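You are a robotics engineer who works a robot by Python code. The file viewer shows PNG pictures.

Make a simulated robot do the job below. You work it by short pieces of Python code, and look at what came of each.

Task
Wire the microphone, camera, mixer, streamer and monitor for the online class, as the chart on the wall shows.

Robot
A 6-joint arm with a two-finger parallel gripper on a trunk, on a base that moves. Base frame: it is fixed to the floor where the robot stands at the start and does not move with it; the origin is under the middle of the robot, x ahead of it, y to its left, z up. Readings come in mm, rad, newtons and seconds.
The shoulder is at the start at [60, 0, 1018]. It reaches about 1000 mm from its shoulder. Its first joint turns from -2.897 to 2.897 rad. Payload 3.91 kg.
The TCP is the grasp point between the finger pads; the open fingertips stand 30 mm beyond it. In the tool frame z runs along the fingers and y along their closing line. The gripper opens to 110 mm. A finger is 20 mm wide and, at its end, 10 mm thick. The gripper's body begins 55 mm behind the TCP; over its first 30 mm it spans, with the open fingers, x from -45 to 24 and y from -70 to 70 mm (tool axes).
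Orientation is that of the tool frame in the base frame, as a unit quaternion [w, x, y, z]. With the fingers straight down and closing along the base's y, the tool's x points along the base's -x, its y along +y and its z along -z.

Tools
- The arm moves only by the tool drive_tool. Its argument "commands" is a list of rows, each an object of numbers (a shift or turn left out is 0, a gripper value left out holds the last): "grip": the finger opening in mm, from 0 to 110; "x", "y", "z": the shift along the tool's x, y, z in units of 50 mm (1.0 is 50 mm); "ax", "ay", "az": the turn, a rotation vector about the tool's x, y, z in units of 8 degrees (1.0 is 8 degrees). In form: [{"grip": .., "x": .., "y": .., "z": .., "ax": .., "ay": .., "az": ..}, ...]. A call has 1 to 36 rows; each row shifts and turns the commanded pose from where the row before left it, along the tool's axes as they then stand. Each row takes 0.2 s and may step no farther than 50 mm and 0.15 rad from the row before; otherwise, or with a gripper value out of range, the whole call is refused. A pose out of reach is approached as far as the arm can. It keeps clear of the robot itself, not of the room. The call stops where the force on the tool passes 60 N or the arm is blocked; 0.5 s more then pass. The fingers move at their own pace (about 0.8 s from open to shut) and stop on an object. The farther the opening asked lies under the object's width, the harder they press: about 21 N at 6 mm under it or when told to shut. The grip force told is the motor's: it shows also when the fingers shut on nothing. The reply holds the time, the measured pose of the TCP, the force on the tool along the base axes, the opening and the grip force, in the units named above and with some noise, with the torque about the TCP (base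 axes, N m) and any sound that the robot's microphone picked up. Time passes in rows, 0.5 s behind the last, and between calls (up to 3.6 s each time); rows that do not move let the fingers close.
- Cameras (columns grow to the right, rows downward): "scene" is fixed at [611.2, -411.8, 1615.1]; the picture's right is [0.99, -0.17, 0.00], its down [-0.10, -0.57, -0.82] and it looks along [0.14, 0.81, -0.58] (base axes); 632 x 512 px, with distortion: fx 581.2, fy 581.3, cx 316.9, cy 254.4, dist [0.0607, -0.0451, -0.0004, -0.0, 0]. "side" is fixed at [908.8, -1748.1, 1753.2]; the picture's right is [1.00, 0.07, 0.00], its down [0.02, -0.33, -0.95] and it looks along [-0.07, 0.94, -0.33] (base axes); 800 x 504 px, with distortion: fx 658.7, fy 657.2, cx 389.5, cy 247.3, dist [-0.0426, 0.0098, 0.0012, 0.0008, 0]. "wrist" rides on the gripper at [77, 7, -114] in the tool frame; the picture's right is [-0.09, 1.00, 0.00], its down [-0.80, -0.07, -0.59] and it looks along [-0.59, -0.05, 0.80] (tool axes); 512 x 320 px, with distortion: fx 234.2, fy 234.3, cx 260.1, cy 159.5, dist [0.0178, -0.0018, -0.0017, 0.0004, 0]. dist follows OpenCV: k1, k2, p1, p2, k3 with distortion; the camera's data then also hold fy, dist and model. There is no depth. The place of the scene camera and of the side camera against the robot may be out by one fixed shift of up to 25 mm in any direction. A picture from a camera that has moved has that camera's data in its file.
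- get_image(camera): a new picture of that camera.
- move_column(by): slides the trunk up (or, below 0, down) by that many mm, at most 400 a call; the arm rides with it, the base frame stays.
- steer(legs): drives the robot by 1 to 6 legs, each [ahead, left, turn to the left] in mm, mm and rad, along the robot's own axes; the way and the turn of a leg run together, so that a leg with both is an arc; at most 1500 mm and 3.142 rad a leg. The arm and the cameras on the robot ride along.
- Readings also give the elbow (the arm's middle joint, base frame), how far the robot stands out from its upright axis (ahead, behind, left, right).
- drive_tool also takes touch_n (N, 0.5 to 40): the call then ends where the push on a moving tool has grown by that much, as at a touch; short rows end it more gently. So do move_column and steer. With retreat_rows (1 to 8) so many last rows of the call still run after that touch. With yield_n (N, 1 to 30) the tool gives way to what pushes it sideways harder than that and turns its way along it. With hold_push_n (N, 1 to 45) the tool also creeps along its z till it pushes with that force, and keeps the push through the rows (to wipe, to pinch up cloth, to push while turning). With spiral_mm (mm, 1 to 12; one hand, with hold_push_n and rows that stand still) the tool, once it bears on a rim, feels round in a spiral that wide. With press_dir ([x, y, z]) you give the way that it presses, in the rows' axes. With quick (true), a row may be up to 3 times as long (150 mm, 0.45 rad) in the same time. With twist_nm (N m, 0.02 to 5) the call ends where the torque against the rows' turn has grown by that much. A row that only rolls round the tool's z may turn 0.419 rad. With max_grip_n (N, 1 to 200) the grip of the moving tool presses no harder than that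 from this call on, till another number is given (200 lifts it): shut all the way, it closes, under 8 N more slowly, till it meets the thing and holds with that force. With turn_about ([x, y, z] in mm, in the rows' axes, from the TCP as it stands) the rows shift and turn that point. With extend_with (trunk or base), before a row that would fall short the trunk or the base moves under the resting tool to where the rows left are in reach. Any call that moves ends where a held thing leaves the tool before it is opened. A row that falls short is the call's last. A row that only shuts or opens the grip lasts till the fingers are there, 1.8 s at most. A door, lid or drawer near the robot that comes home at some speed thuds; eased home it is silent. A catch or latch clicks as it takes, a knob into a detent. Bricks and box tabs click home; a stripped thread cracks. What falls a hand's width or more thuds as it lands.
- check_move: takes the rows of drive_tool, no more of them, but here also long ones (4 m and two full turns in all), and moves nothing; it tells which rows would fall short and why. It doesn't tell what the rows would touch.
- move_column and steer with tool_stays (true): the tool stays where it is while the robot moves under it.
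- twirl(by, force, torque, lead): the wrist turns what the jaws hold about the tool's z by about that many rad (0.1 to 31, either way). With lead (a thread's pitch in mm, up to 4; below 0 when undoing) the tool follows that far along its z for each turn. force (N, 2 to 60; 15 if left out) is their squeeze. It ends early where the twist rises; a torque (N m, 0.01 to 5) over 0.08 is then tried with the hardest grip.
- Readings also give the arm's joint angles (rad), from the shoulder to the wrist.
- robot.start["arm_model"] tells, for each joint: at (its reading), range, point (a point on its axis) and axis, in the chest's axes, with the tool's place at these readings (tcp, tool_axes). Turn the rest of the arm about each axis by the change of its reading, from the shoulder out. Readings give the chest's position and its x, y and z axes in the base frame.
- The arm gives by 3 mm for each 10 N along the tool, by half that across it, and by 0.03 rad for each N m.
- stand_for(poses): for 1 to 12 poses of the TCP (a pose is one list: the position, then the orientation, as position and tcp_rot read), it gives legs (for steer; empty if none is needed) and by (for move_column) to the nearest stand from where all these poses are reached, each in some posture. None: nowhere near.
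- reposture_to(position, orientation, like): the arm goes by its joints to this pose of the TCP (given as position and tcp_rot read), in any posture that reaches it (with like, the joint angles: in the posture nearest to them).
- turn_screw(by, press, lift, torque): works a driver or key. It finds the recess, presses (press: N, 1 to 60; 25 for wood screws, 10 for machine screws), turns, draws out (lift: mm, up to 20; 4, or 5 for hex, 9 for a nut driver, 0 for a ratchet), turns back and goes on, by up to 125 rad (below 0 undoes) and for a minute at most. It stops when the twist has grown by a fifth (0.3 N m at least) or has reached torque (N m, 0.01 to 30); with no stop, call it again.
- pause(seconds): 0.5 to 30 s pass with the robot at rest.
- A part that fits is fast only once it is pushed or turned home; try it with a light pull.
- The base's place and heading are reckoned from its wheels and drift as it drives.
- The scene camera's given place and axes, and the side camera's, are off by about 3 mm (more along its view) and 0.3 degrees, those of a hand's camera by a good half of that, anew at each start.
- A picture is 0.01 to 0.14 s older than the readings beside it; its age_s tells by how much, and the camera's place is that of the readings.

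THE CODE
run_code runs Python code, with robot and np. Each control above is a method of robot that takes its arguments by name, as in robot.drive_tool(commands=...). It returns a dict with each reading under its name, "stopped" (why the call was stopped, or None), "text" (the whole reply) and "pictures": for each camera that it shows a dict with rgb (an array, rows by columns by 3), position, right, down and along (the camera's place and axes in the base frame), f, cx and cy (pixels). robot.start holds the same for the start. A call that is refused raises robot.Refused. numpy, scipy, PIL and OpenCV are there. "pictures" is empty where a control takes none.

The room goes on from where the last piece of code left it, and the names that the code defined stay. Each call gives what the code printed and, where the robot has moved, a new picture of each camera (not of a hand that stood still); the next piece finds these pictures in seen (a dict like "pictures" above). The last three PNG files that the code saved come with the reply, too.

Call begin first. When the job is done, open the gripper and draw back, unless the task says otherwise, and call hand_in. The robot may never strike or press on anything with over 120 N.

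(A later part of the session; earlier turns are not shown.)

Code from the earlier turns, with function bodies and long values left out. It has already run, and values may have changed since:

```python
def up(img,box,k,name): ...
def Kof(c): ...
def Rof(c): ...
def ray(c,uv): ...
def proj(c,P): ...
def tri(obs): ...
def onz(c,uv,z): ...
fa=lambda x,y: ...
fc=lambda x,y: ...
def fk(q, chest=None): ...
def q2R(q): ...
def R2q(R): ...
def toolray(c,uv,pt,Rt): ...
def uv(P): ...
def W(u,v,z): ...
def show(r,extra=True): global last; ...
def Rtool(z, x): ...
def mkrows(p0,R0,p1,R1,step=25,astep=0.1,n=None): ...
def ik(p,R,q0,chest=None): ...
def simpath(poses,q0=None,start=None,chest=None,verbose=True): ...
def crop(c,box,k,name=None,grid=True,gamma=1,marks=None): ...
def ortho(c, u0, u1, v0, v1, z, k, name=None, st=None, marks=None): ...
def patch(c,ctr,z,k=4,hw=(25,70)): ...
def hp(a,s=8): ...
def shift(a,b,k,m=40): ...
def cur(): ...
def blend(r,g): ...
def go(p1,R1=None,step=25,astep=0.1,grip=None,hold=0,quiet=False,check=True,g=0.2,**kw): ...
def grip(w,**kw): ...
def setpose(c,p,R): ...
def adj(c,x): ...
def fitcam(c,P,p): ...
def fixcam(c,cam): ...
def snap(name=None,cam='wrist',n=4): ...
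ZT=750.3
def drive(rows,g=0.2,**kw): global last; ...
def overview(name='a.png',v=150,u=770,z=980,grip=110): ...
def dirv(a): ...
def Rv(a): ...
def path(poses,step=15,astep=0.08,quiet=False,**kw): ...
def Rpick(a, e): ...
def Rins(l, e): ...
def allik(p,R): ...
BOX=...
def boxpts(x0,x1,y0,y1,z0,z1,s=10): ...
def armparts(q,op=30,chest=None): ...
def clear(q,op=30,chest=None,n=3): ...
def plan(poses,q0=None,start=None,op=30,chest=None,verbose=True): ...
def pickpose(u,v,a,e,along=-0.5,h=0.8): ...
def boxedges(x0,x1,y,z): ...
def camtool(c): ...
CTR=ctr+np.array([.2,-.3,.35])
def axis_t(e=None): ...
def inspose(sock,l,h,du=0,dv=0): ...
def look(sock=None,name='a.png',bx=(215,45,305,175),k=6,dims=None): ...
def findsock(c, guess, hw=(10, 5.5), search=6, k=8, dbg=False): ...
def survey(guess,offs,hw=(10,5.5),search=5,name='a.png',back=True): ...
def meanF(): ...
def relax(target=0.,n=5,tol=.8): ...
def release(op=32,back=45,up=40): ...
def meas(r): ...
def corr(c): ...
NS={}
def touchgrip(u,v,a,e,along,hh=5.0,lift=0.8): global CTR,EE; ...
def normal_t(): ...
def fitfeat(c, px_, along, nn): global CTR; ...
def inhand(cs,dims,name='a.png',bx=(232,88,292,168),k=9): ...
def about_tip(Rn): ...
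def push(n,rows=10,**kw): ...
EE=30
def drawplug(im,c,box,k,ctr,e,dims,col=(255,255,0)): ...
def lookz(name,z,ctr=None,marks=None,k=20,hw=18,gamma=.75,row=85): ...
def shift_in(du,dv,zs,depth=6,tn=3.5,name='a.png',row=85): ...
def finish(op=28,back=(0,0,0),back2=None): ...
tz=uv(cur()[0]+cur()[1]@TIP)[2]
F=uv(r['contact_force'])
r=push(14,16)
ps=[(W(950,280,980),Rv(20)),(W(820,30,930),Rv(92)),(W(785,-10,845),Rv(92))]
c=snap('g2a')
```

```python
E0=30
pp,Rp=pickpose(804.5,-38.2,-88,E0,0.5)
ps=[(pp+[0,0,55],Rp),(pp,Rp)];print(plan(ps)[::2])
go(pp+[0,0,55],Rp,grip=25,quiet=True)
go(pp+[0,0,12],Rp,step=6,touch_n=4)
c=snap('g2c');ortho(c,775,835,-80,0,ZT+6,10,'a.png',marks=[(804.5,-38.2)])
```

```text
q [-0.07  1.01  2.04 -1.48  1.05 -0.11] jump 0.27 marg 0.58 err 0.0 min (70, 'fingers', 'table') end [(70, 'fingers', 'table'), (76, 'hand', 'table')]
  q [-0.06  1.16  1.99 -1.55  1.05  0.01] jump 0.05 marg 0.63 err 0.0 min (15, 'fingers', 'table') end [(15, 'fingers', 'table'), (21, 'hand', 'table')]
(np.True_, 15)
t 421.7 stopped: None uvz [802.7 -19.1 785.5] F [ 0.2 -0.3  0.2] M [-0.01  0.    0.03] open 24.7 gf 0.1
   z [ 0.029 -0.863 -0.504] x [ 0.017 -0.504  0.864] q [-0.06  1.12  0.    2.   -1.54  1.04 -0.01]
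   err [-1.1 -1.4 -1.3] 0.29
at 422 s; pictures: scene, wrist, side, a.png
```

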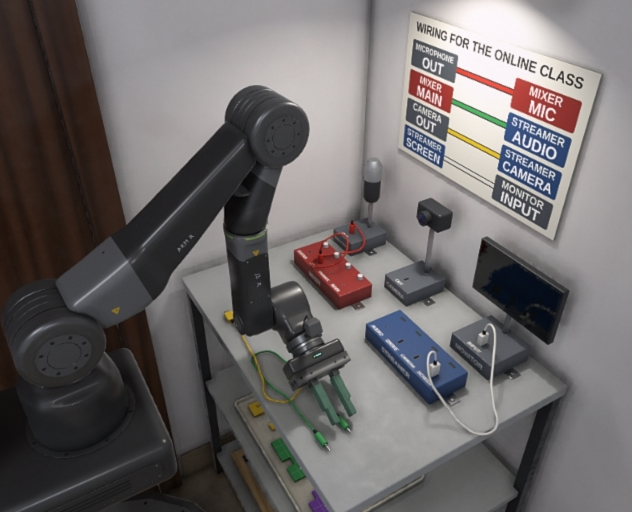

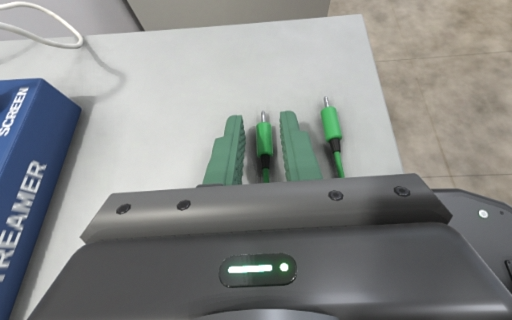

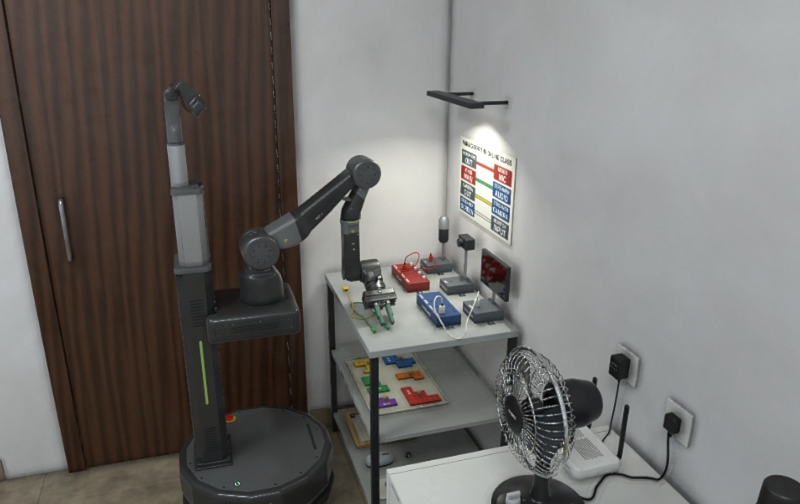

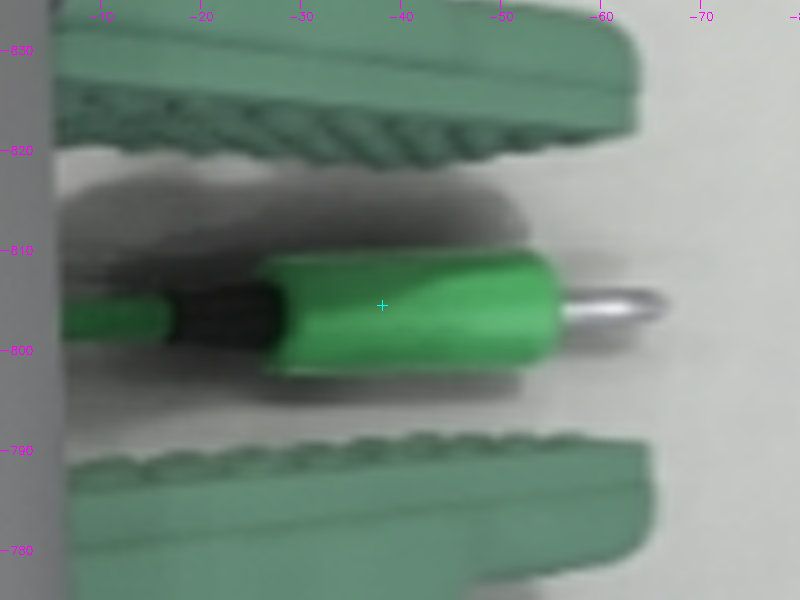

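```python
c1=touchgrip(803.8,-40,-88.3,E0,0.3,hh=6)
go(cur()[0]+W(0,5,35),step=8)
c2=snap('h2',n=6)
GD=[(-13,13,6),(13,25,1.75),(27,27.1,.2)]
inhand([c1,c2],GD,bx=(232,88,292,168),k=9)
```

```text
t 424.6 stopped: stopped in row 7: the force on the tool changed by as much as was asked; the commanded pose now lies on the row's line, as far along as the tool got uvz [802.7 -19.2 773.5] F [-0.3 -0.3  0.7] M [-0.01  0.    0.  ] open 24.7 gf 0.0
   z [ 0.025 -0.864 -0.503] x [ 0.013 -0.503  0.864] q [-0.06  1.15  0.    1.99 -1.54  1.04  0.01]
   err [-0.5  0.1  1.7] 0.22
corner z 749.8041246708407
t 425.9 stopped: None uvz [803.  -19.1 774.8] F [ 0.5 -0.2 -0.1] M [0.   0.   0.01] open 10.4 gf 21.1
EE 29.970854638868786 CTR [-5.645  0.    27.142]
t 427.3 stopped: None uvz [802.8 -13.8 810.5] F [0.2 1.1 0.3] M [0.02 0.02 0.01] open 10.4 gf 21.2
   z [ 0.028 -0.866 -0.499] x [ 0.007 -0.499  0.867] q [-0.08  1.06  0.    2.02 -1.49  1.05 -0.06]
   err [-0.4  0.5  1.2] 0.44
at 428 s; pictures: scene, wrist, side, a.png
```

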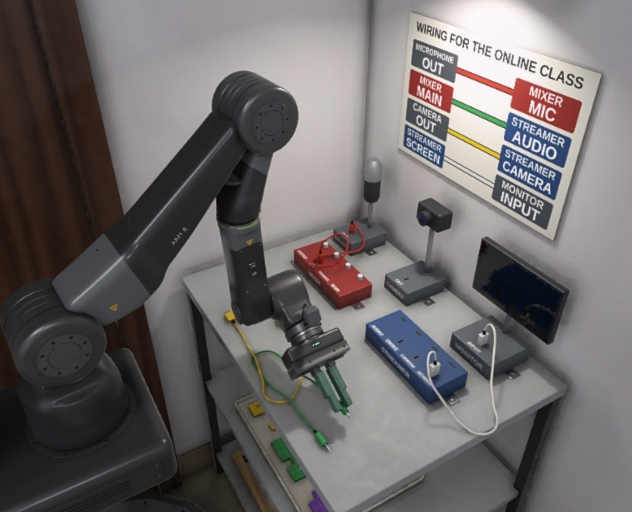

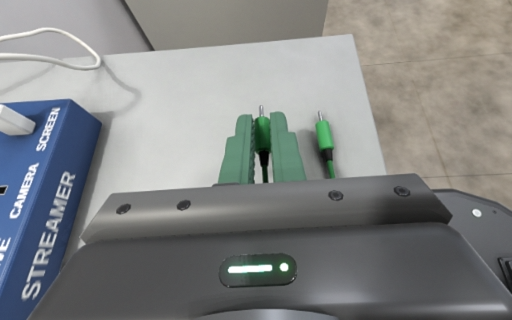

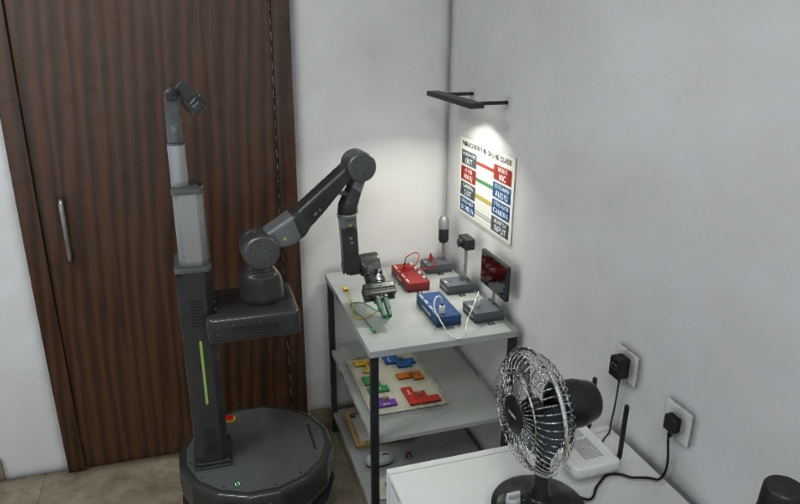

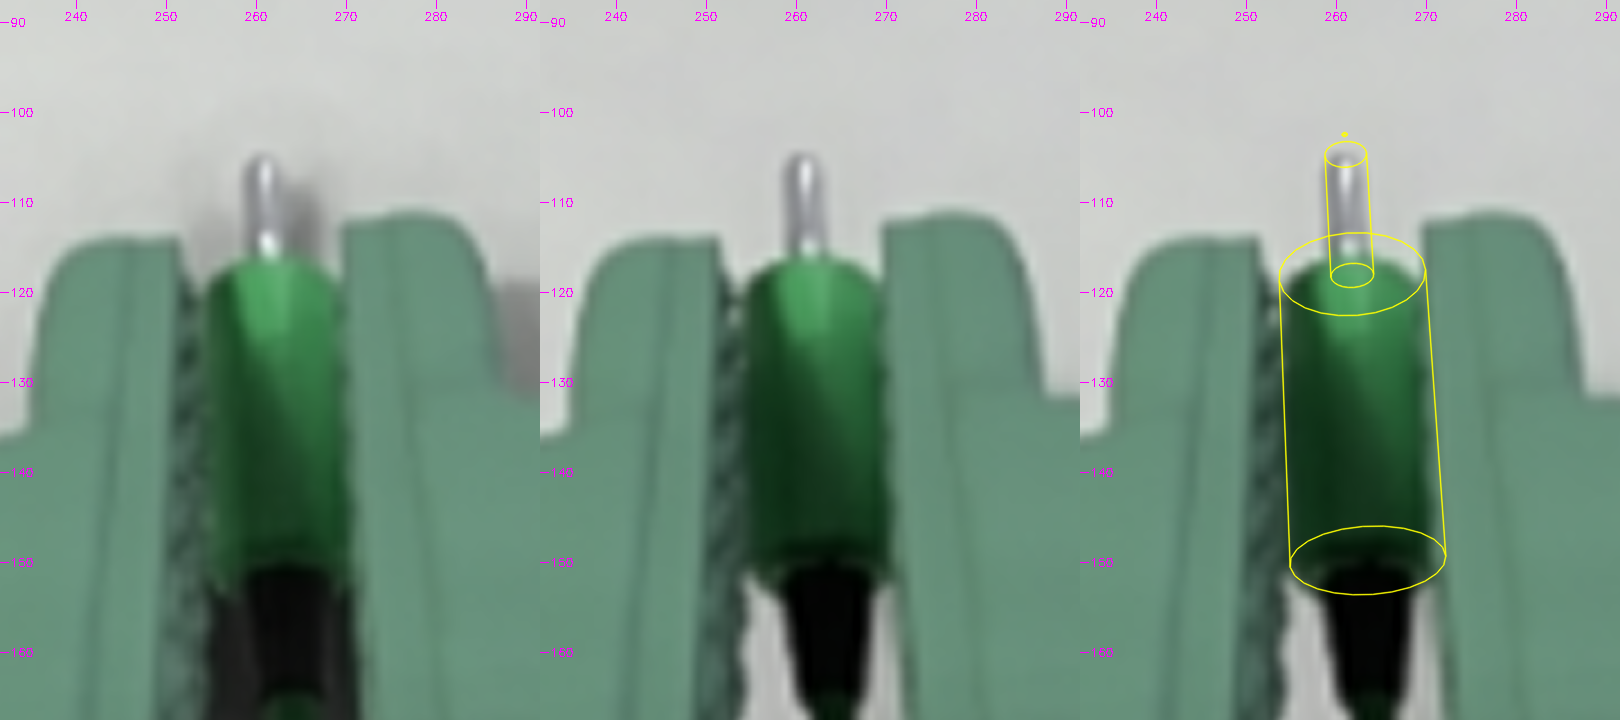

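```python
CTR=CTR-0.5*normal_t()
GD=[(-13,13,5.5),(13,25,1.75),(27,27.1,.2)]
fitfeat(c2,(260.9,104.3),27,0);TIP=CTR+26.2*axis_t();print(TIP)
L=238;dl=dirv(L)
ps=[(cur()[0]+W(15,20,50),cur()[1]),(W(890,50,890),Rv(80)),(W(950,80,880),Rins(L,EE))]
print(plan(ps+[inspose(NS['AUDIO'],L,10,du=-8*dl[0],dv=-8*dl[1]),inspose(NS['AUDIO'],L,-14)],op=11)[::2]);path(ps,step=12,astep=.08)
c=snap(cam='scene');crop(c,(200,220,460,480),3.8,'a.png')
```

```text
shift [-1.272 -0.101] CTR [-6.714 -0.101 26.29 ]
[ 6.375 -0.101 48.987]
  q [-0.15  0.94  2.   -1.34  1.08 -0.22] jump 0.06 marg 0.64 err 0.0 min (66, 'fingers', 'table') end [(100, 'fingers', 'table'), (106, 'hand', 'table')]
  q [ 0.05  0.73  1.58  0.    0.84 -1.44] jump 0.15 marg 0.67 err 0.0 min (98, 'hand', 'wplug1') end [(98, 'hand', 'wplug1'), (104, 'fingers', 'wplug1')]
  q [ 0.19  0.81  1.43  0.69  0.83 -1.66] jump 0.10 marg 1.10 err 0.0 min (68, 'hand', 'wplug1') end [(68, 'hand', 'wplug1'), (83, 'fingers', 'streamer')]
  q [ 0.16  0.92  1.32  0.69  0.81 -1.64] jump 0.04 marg 1.14 err 0.0 min (48, 'camera', 'wplug1') end [(48, 'camera', 'wplug1'), (50, 'fingers', 'streamer')]
  q [ 0.18  0.96  1.33  0.72  0.78 -1.69] jump 0.03 marg 1.10 err 0.0 min (26, 'fingers', 'streamer') end [(26, 'fingers', 'streamer'), (43, 'hand', 'wplug1')]
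(np.True_, 26)
t 434.4 stopped: None uvz [948.9  82.  881.2] F [ 0.3 -0.6  0.3] M [-0.02  0.01 -0.05] open 10.7 gf 21.5
   z [ 0.26   0.422 -0.868] x [-0.46  -0.737 -0.496] q [ 0.18  0.8   0.    1.44  0.68  0.83 -1.65]
at 435 s; pictures: scene, wrist, side, a.png
```

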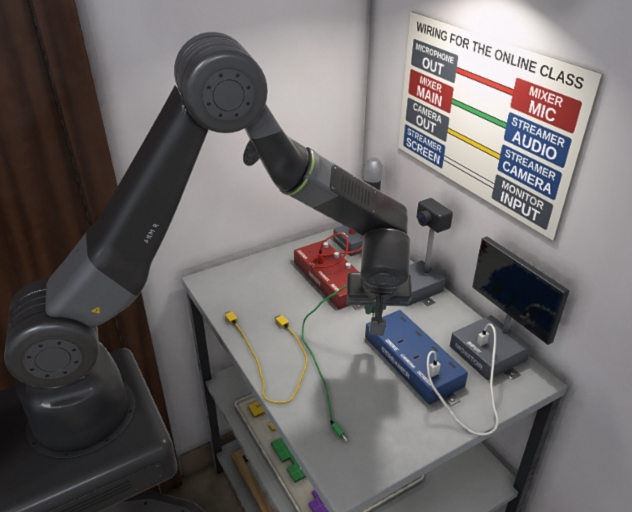

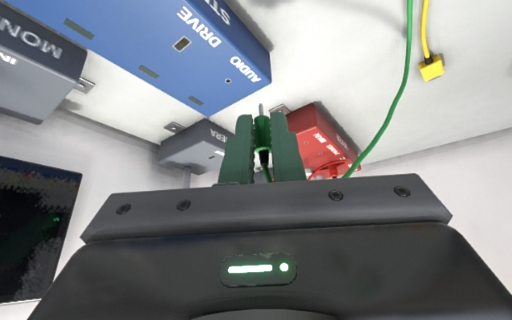

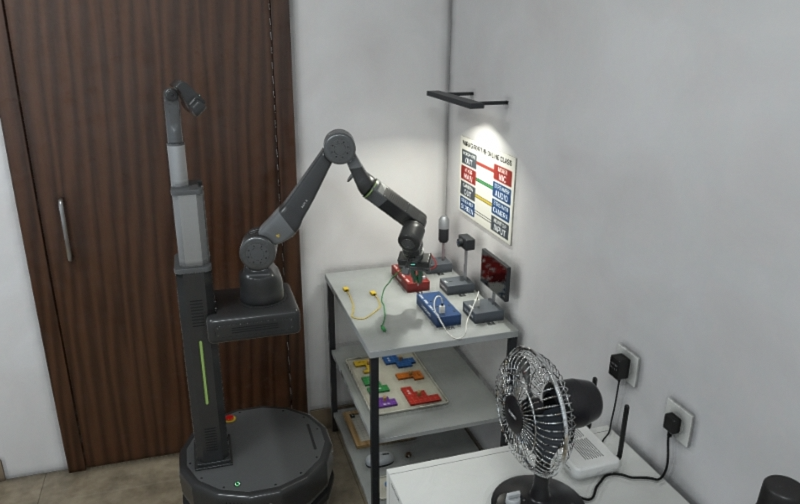

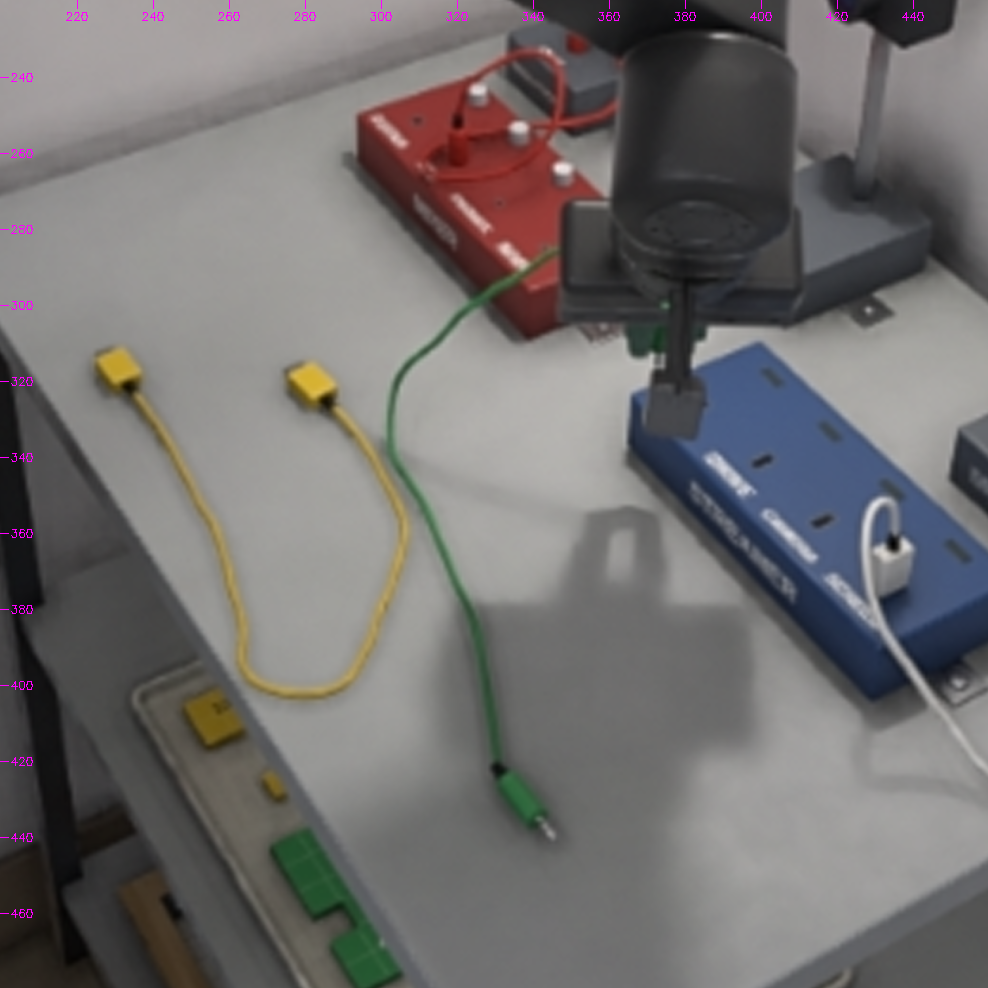

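```python
path([inspose(NS['AUDIO'],L,25,du=-8*dl[0],dv=-8*dl[1]),inspose(NS['AUDIO'],L,8,du=-8*dl[0],dv=-8*dl[1])],step=8,touch_n=3)
c=look(NS['AUDIO'],dims=GD,bx=(225,65,295,170),k=8,name='b.png')
r=go(cur()[0]-[0,0,14],step=1,touch_n=2,g=0)
tz=uv(cur()[0]+cur()[1]@TIP)[2]
c=lookz('a.png',tz,row=75,hw=14,k=25)
P=findsock(c,(NS['AUDIO'][0],NS['AUDIO'][1],tz),hw=(3.5,3.5),search=3)[1:3];print(P,P[0]-uv(cur()[0]+cur()[1]@TIP))
```

```text
t 441.1 stopped: None uvz [986.7  88.8 844.5] F [ 0.2 -0.2  0.1] M [-0.01  0.    0.01] open 10.7 gf 20.9
   z [ 0.268  0.426 -0.864] x [-0.455 -0.734 -0.504] q [ 0.16  0.92  0.    1.33  0.7   0.8  -1.65]
t 444.1 stopped: stopped in row 10: the force on the tool changed by as much as was asked; the commanded pose now lies on the row's line, as far along as the tool got uvz [987.1  90.9 836.3] F [-0.6 -0.5  0.2] M [0.   0.01 0.03] open 10.7 gf 20.9
   z [ 0.268  0.426 -0.864] x [-0.454 -0.735 -0.503] q [ 0.16  0.93  0.    1.33  0.71  0.79 -1.66]
   err [-0.1  2.3  5.7] 0.31
tip [997.36 104.65 790.7 ]
(array([992.968,  95.411, 790.697]), 0.39989733695983887) [-4.395 -9.237  0.   ]
at 444 s; pictures: scene, wrist, side, b.png, a.png
```

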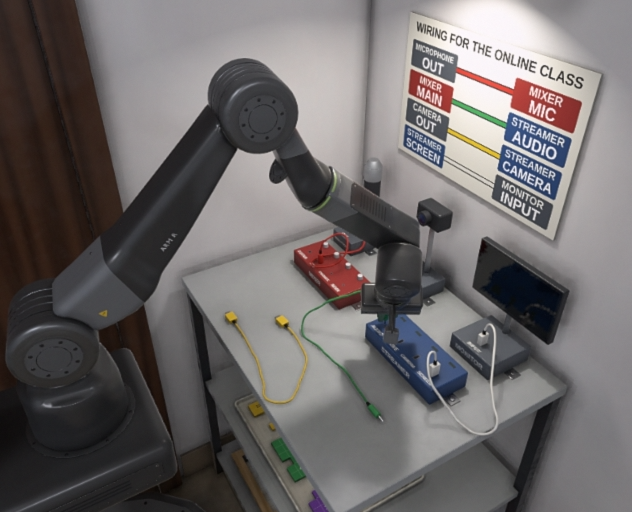

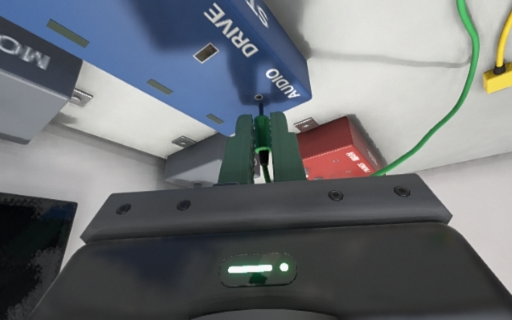

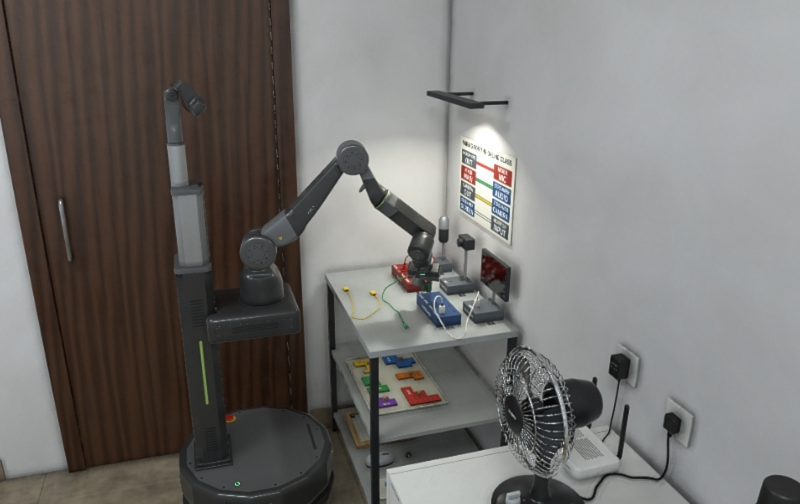

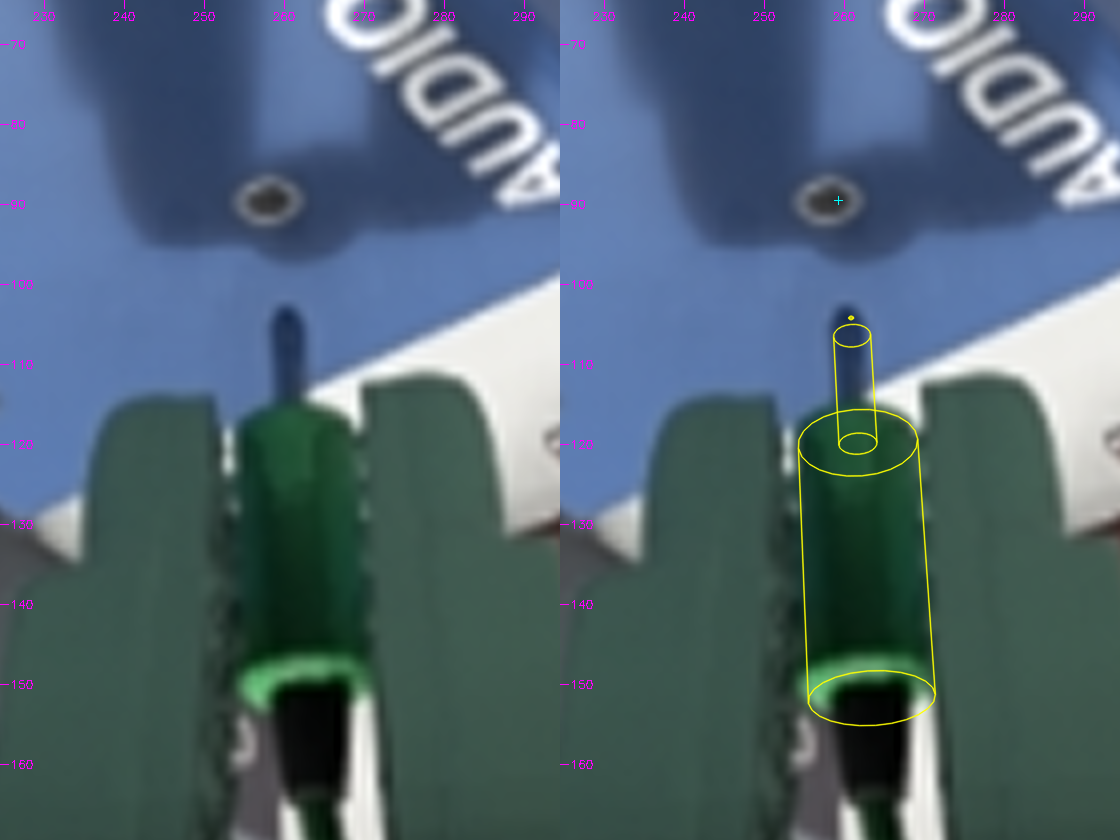

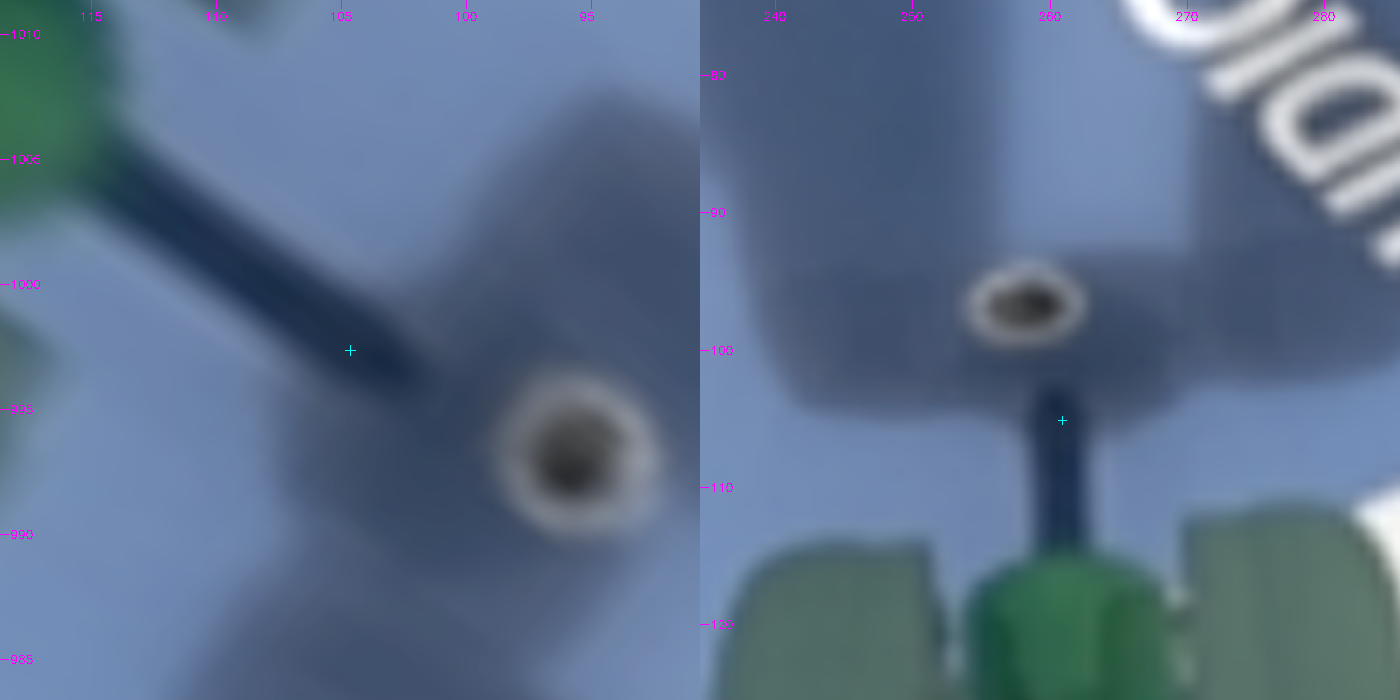

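```python
TIP=TIP+cur()[1].T@W(996.3-997.36,102.5-104.65,0)
c=shift_in(-3.2,-7.0,tz,depth=6,row=80)
```

```text
t 453.1 stopped: stopped in row 13: the force on the tool changed by as much as was asked; the commanded pose now lies on the row's line, as far along as the tool got uvz [983.9  83.1 832.3] F [ 1.   0.1 -0.8] M [-0.07  0.03  0.  ] open 10.7 gf 20.5
   z [ 0.265  0.424 -0.866] x [-0.455 -0.737 -0.5  ] q [ 0.17  0.94  0.    1.33  0.71  0.79 -1.68]
   err [-0.1  1.5  2. ] 0.22
tip [993.1  95.5 786.7]
at 453 s; pictures: scene, wrist, side, a.png
```

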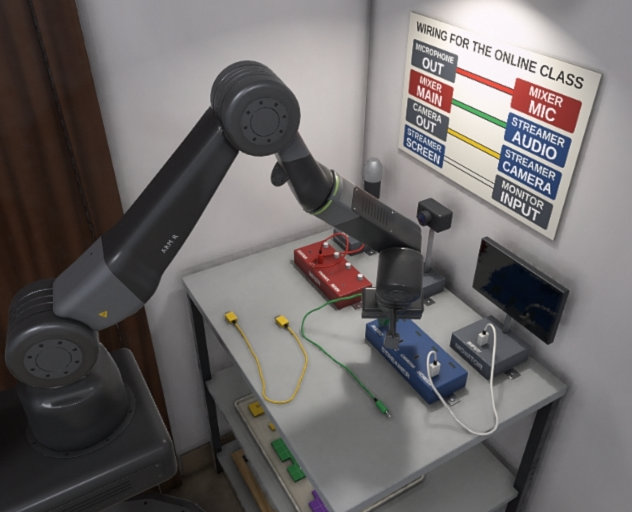

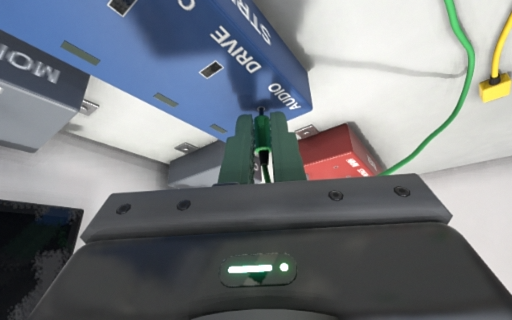

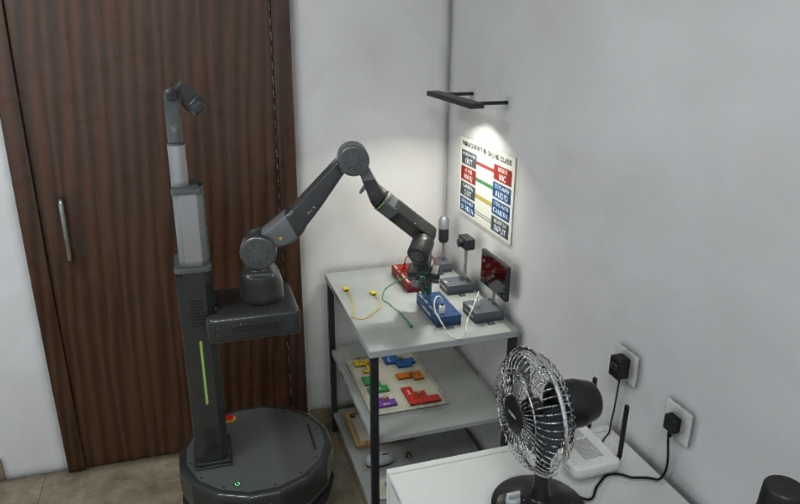

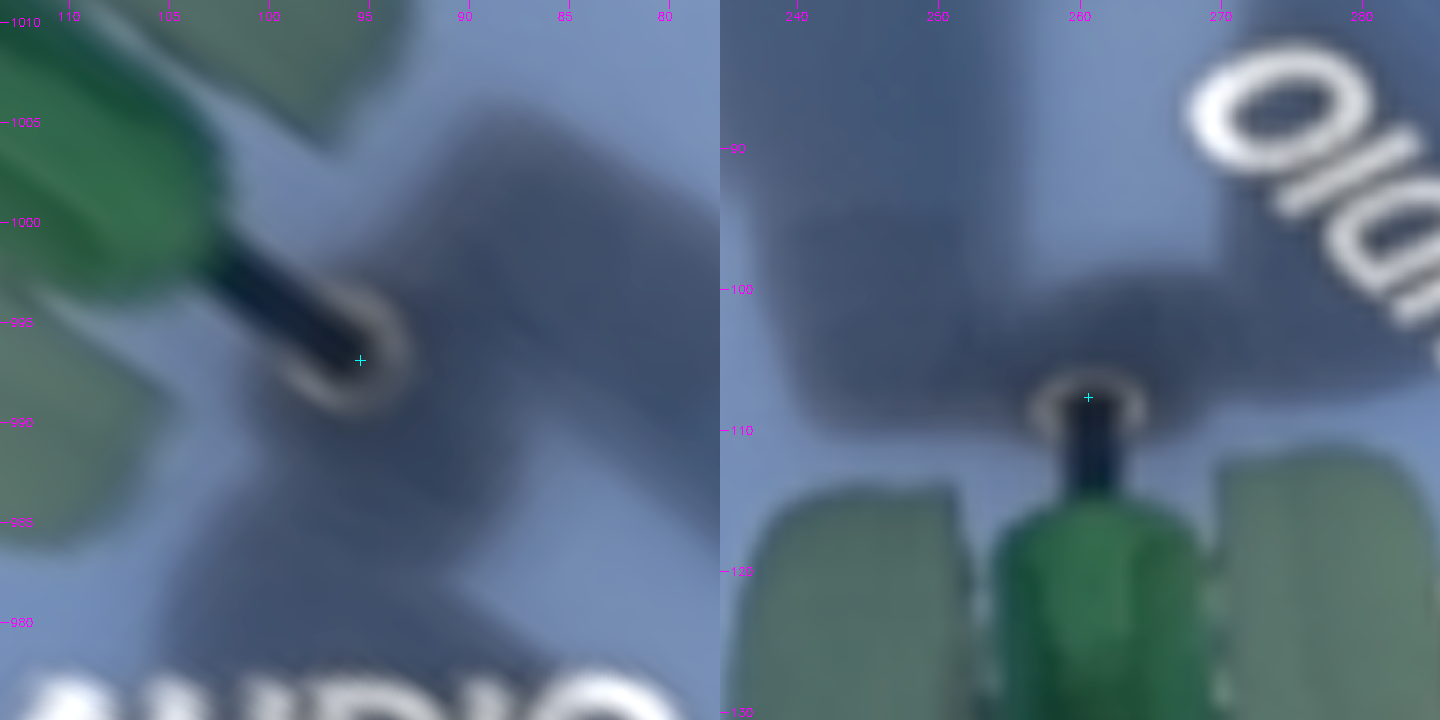

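```python
r=push(12,14)
c=lookz('a.png',tz,row=85)
```

```text
t 456.2 stopped: None uvz [983.7  80.8 822.9] F [-3.7  1.4 11.5] M [0.23 0.02 0.1 ] open 10.7 gf 21.0
   >> heard: snap
   tip [992.9  95.  777.4] meanF [-2.67, -0.37, 7.92] | heard: snap
tip [992.9   95.02 777.4 ]
at 457 s; pictures: scene, wrist, side, a.png
```

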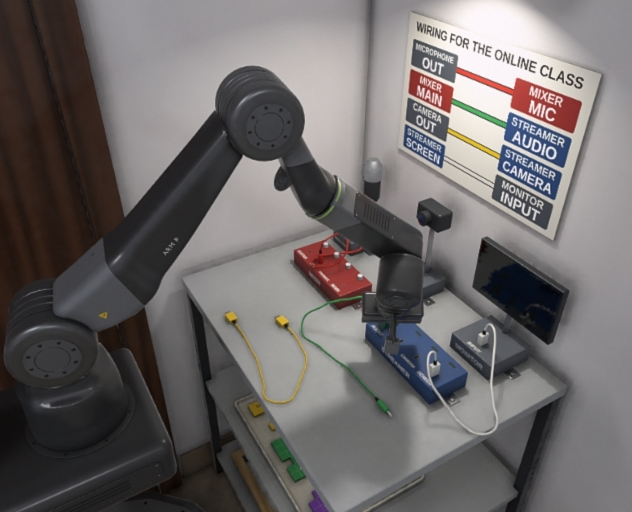

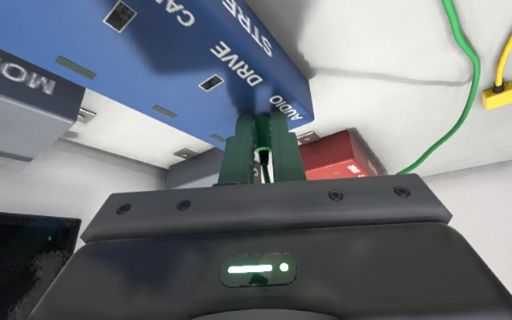

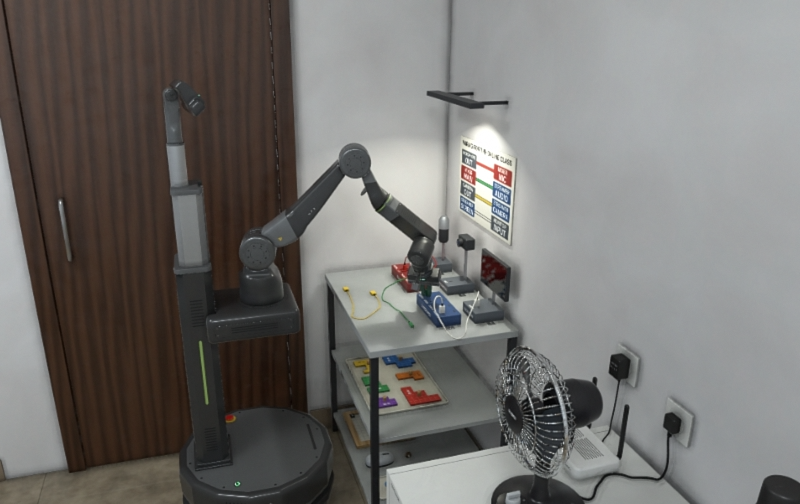

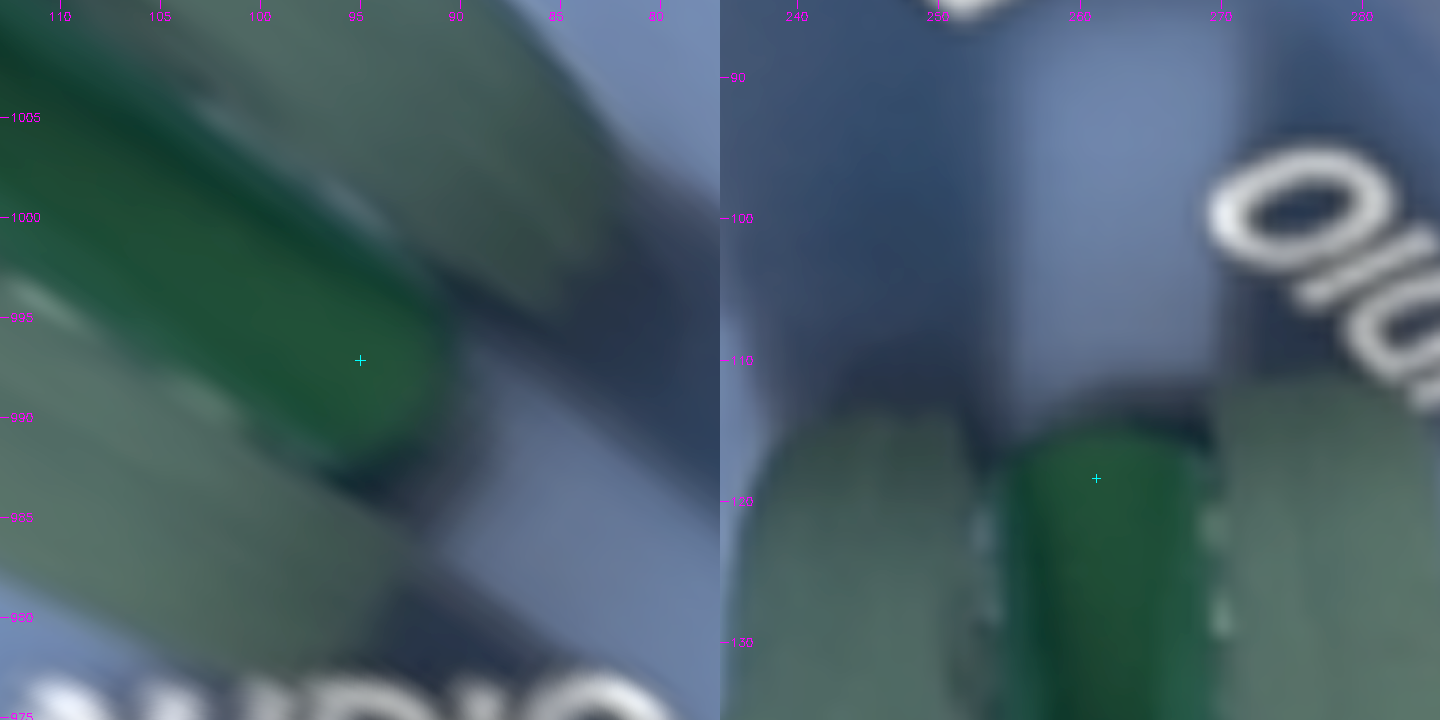

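```python
c=finish(23,(-12,-19,40),(-35,-35,100))
crop(c,(200,0,340,130),6,'a.png',gamma=.8)
c=snap(cam='scene');P=uv(onz(c,(382,407),ZT+5.5));print(P)
ps=[(W(880,0,920),Rv(92)),(W(P[0],P[1]+25,845),Rv(92))]
print(plan(ps)[::2]);path(ps,step=20,astep=.12)
c=snap('g1a');ortho(c,P[0]-45,P[0]+45,P[1]-45,P[1]+55,ZT+5.5,9,'b.png')
```

```text
F [-3.3  1.4 10.2] z 822.9
   F [-3.  -1.4  4. ] z 823.0
   F [ 0.7 -1.3  4. ] z 823.0
   F [ 0.2 -0.2  1.9] z 823.0
   F [ 0.4 -0.9 -0.2] z 823.0
   F [ 0.2 -0.5 -1.3] z 823.0
   F [ 0. -1. -1.] z 823.0
   F [ 1.2  1.1 -0.9] z 823.0
   F [1.4 2.  2. ]
   F [2.  2.  2.2] z 823.0
   F [0.9 0.8 2.9] z 823.0
t 468.3 stopped: None uvz [983.5  81.4 823.3] F [ 0.  -0.5  0.7] M [0.   0.01 0.  ] open 22.9 gf 0.0
  q [ 0.21  0.87  1.35  0.68  0.85 -1.67] jump 0.04 marg 1.14 err 0.0 min (44, 'hand', 'wplug1') end [(44, 'hand', 'wplug1'), (62, 'camera', 'wplug1')]
  q [ 0.25  0.74  1.39  0.63  0.94 -1.63] jump 0.04 marg 1.07 err 0.0 min (52, 'hand', 'wplug1') end [(79, 'fingers', 'wplug1'), (83, 'hand', 'wplug1')]
(np.True_, 44)
t 473.2 stopped: None uvz [949.1  47.8 924.1] F [ 0.8 -0.4  0.1] M [ 0.01 -0.01  0.  ] open 22.9 gf 0.1
   z [ 0.267  0.424 -0.865] x [-0.457 -0.735 -0.501] q [ 0.25  0.74  0.    1.39  0.63  0.94 -1.63]
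[885.429 -44.666 755.8  ]
  q [ 0.15  0.68  1.55 -0.    0.91 -1.76] jump 0.08 marg 1.05 err 0.0 min (72, 'fingers', 'wplug1') end [(83, 'fingers', 'wplug1'), (107, 'hand', 'wplug1')]
  q [ 0.19  0.83  1.55 -0.    0.76 -1.8 ] jump 0.04 marg 1.10 err 0.0 min (43, 'hand', 'wplug1') end [(43, 'hand', 'wplug1'), (60, 'fingers', 'wplug1')]
(np.True_, 43)
t 475.9 stopped: None uvz [885.8 -18.9 844.8] F [-0.8  0.4  0.1] M [ 0.04  0.01 -0.01] open 22.9 gf 0.1
   z [-0.004 -0.001 -1.   ] x [ 0.035 -0.999  0.001] q [ 0.18  0.83  0.    1.55  0.    0.76 -1.79]
at 476 s; pictures: scene, wrist, side, a.png, b.png
```

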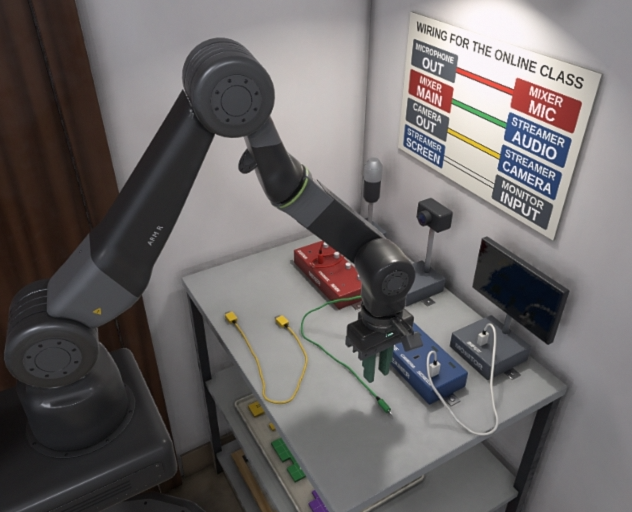

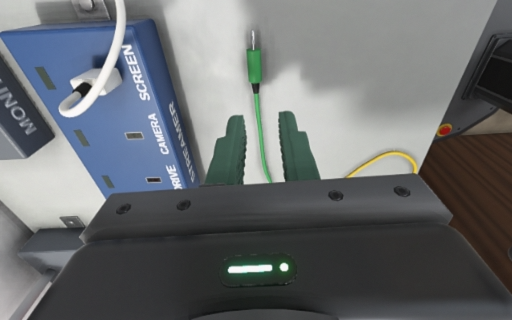

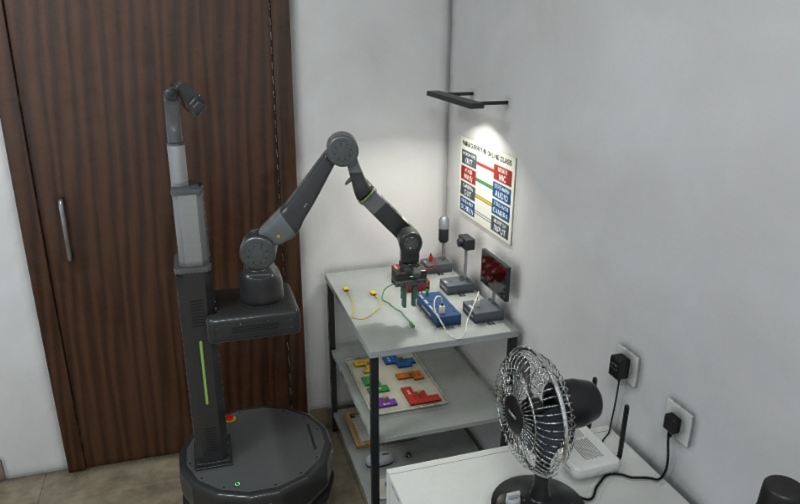

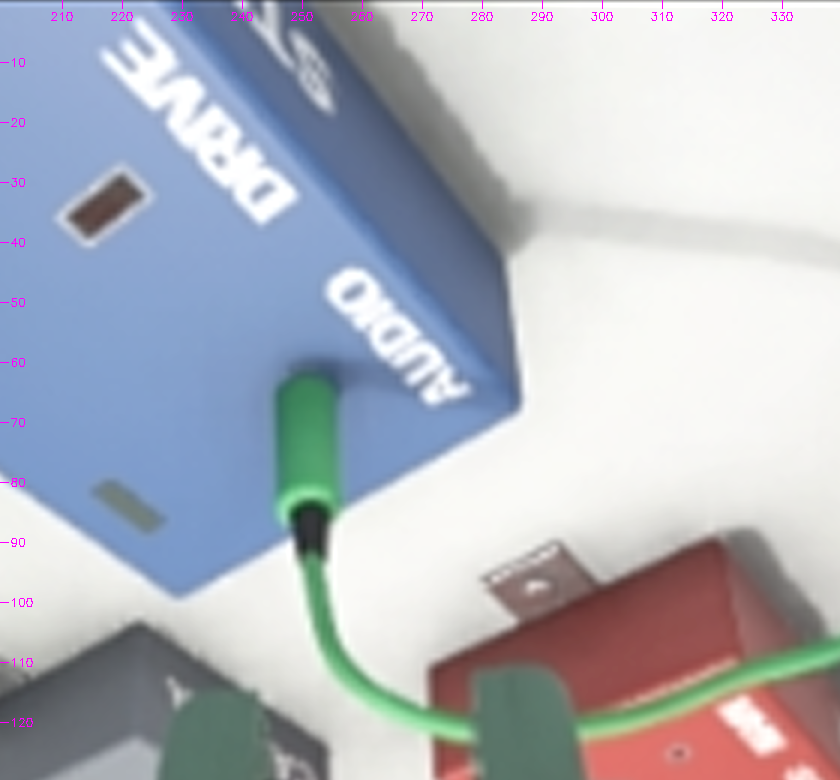

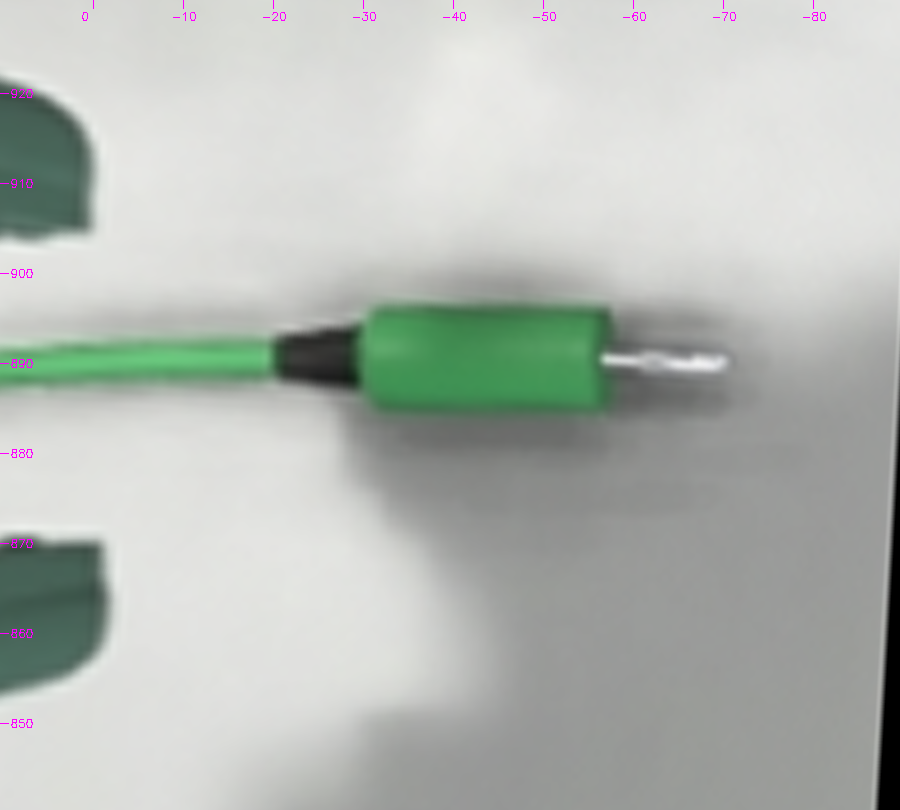

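```python
BOX['gplug1']=(985,1001,90,106,791,835)
E0=31
pp,Rp=pickpose(890.3,-44.5,-90,E0,-0.5)
ps=[(pp+[0,0,55],Rp),(pp,Rp)];print(plan(ps)[::2])
go(pp+[0,0,55],Rp,grip=26,quiet=True)
go(pp+[0,0,14],Rp,step=6,touch_n=4)
c=snap('g1c');ortho(c,860,920,-85,-5,ZT+5.5,10,'a.png',marks=[(890.3,-44.5)])
```

```text
q [-0.07  1.06  1.75 -1.32  1.08 -0.37] jump 0.18 marg 0.88 err 0.0 min (43, 'hand', 'wplug1') end [(46, 'fingers', 'streamer'), (46, 'hand', 'streamer')]
  q [-0.06  1.18  1.72 -1.37  1.06 -0.28] jump 0.04 marg 0.88 err 0.0 min (15, 'fingers', 'table') end [(15, 'fingers', 'table'), (16, 'hand', 'streamer')]
(np.True_, 15)
t 481.2 stopped: None uvz [890.4 -24.7 788.8] F [-0.6  0.9 -0.4] M [-0.02  0.04  0.02] open 25.8 gf 0.1
   z [-0.003 -0.858 -0.513] x [ 0.001 -0.513  0.858] q [-0.06  1.15  0.    1.73 -1.36  1.07 -0.3 ]
   err [ 0.1 -1.3 -0.3] 0.24
at 481 s; pictures: scene, wrist, side, a.png
```

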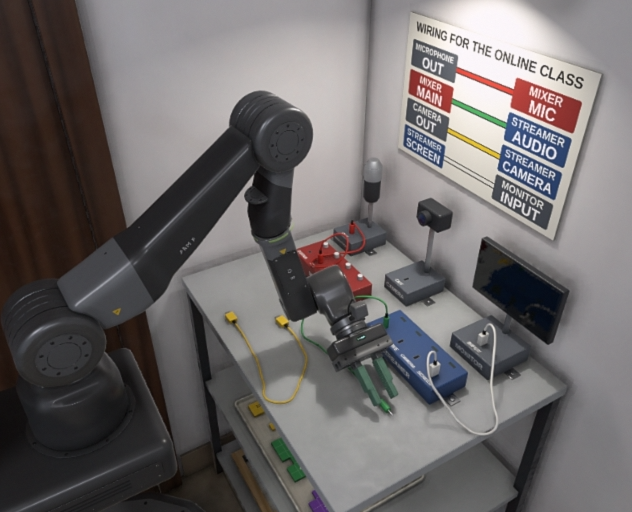

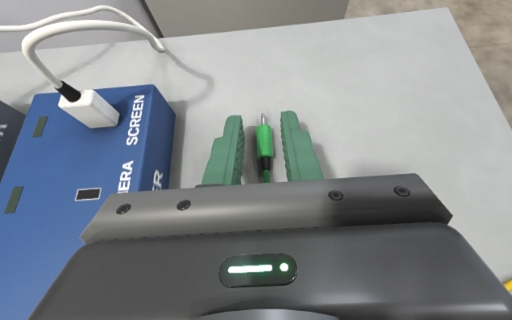

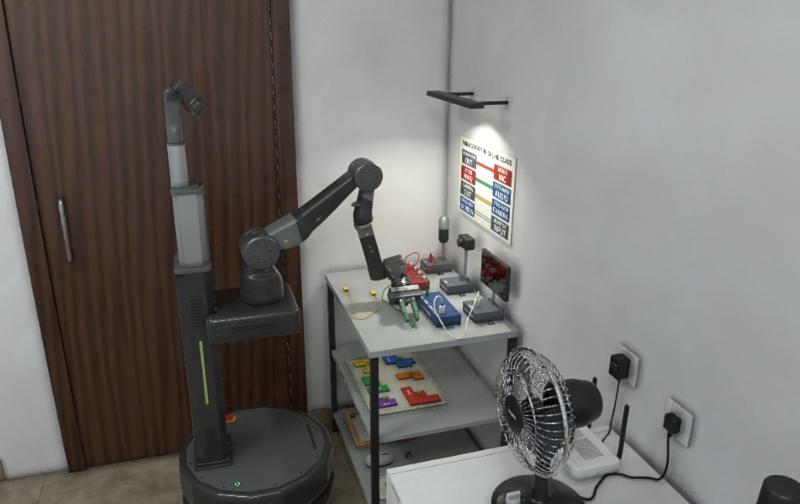

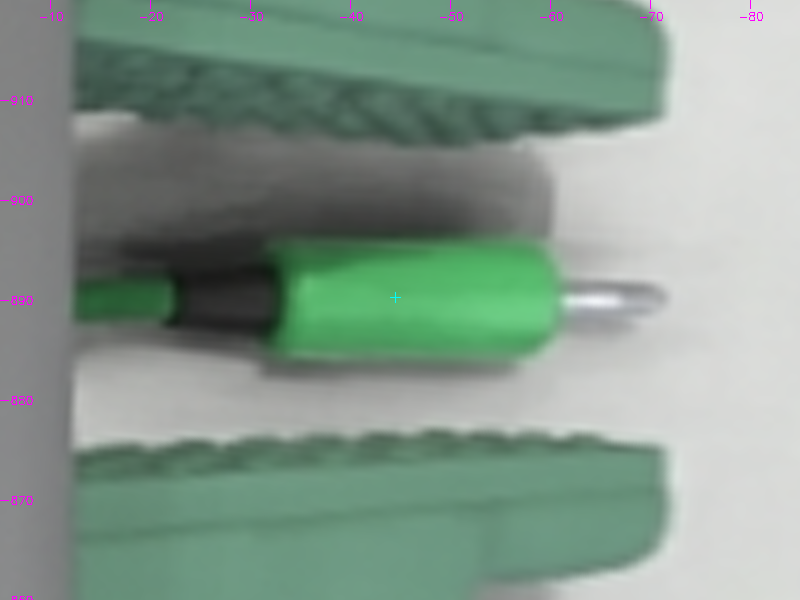

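```python
c1=touchgrip(890.2,-44.8,-90,E0,-0.5,hh=5.5)
go(cur()[0]+W(-5,5,35),step=8)
c2=snap('h2',n=6)
inhand([c1,c2],GD,bx=(232,88,292,168),k=9)
```

```text
t 484.2 stopped: stopped in row 7: the force on the tool changed by as much as was asked; the commanded pose now lies on the row's line, as far along as the tool got uvz [891.4 -23.1 774.3] F [-1.3  3.2  4.3] M [-0.01 -0.03  0.03] open 25.7 gf 0.0
   z [-0.002 -0.858 -0.514] x [ 0.    -0.514  0.858] q [-0.06  1.18  0.    1.72 -1.38  1.06 -0.28]
   err [1.2 0.6 2.2] 0.13
corner z 750.3262650564017
t 485.4 stopped: None uvz [891.6 -23.8 775.5] F [-0.1 -0.4 -0.6] M [-0.03  0.01  0.03] open 11.0 gf 20.8
EE 30.95562999855361 CTR [-5.712  0.    28.011]
t 486.8 stopped: None uvz [886.  -18.9 810.3] F [-0.2 -0.  -0.9] M [-0.01  0.03  0.  ] open 11.0 gf 20.9
   z [-0.002 -0.858 -0.514] x [ 0.    -0.514  0.858] q [-0.08  1.1   0.    1.76 -1.34  1.08 -0.33]
   err [ 0.5 -0.4  0.2] 0.1
at 487 s; pictures: scene, wrist, side, a.png
```

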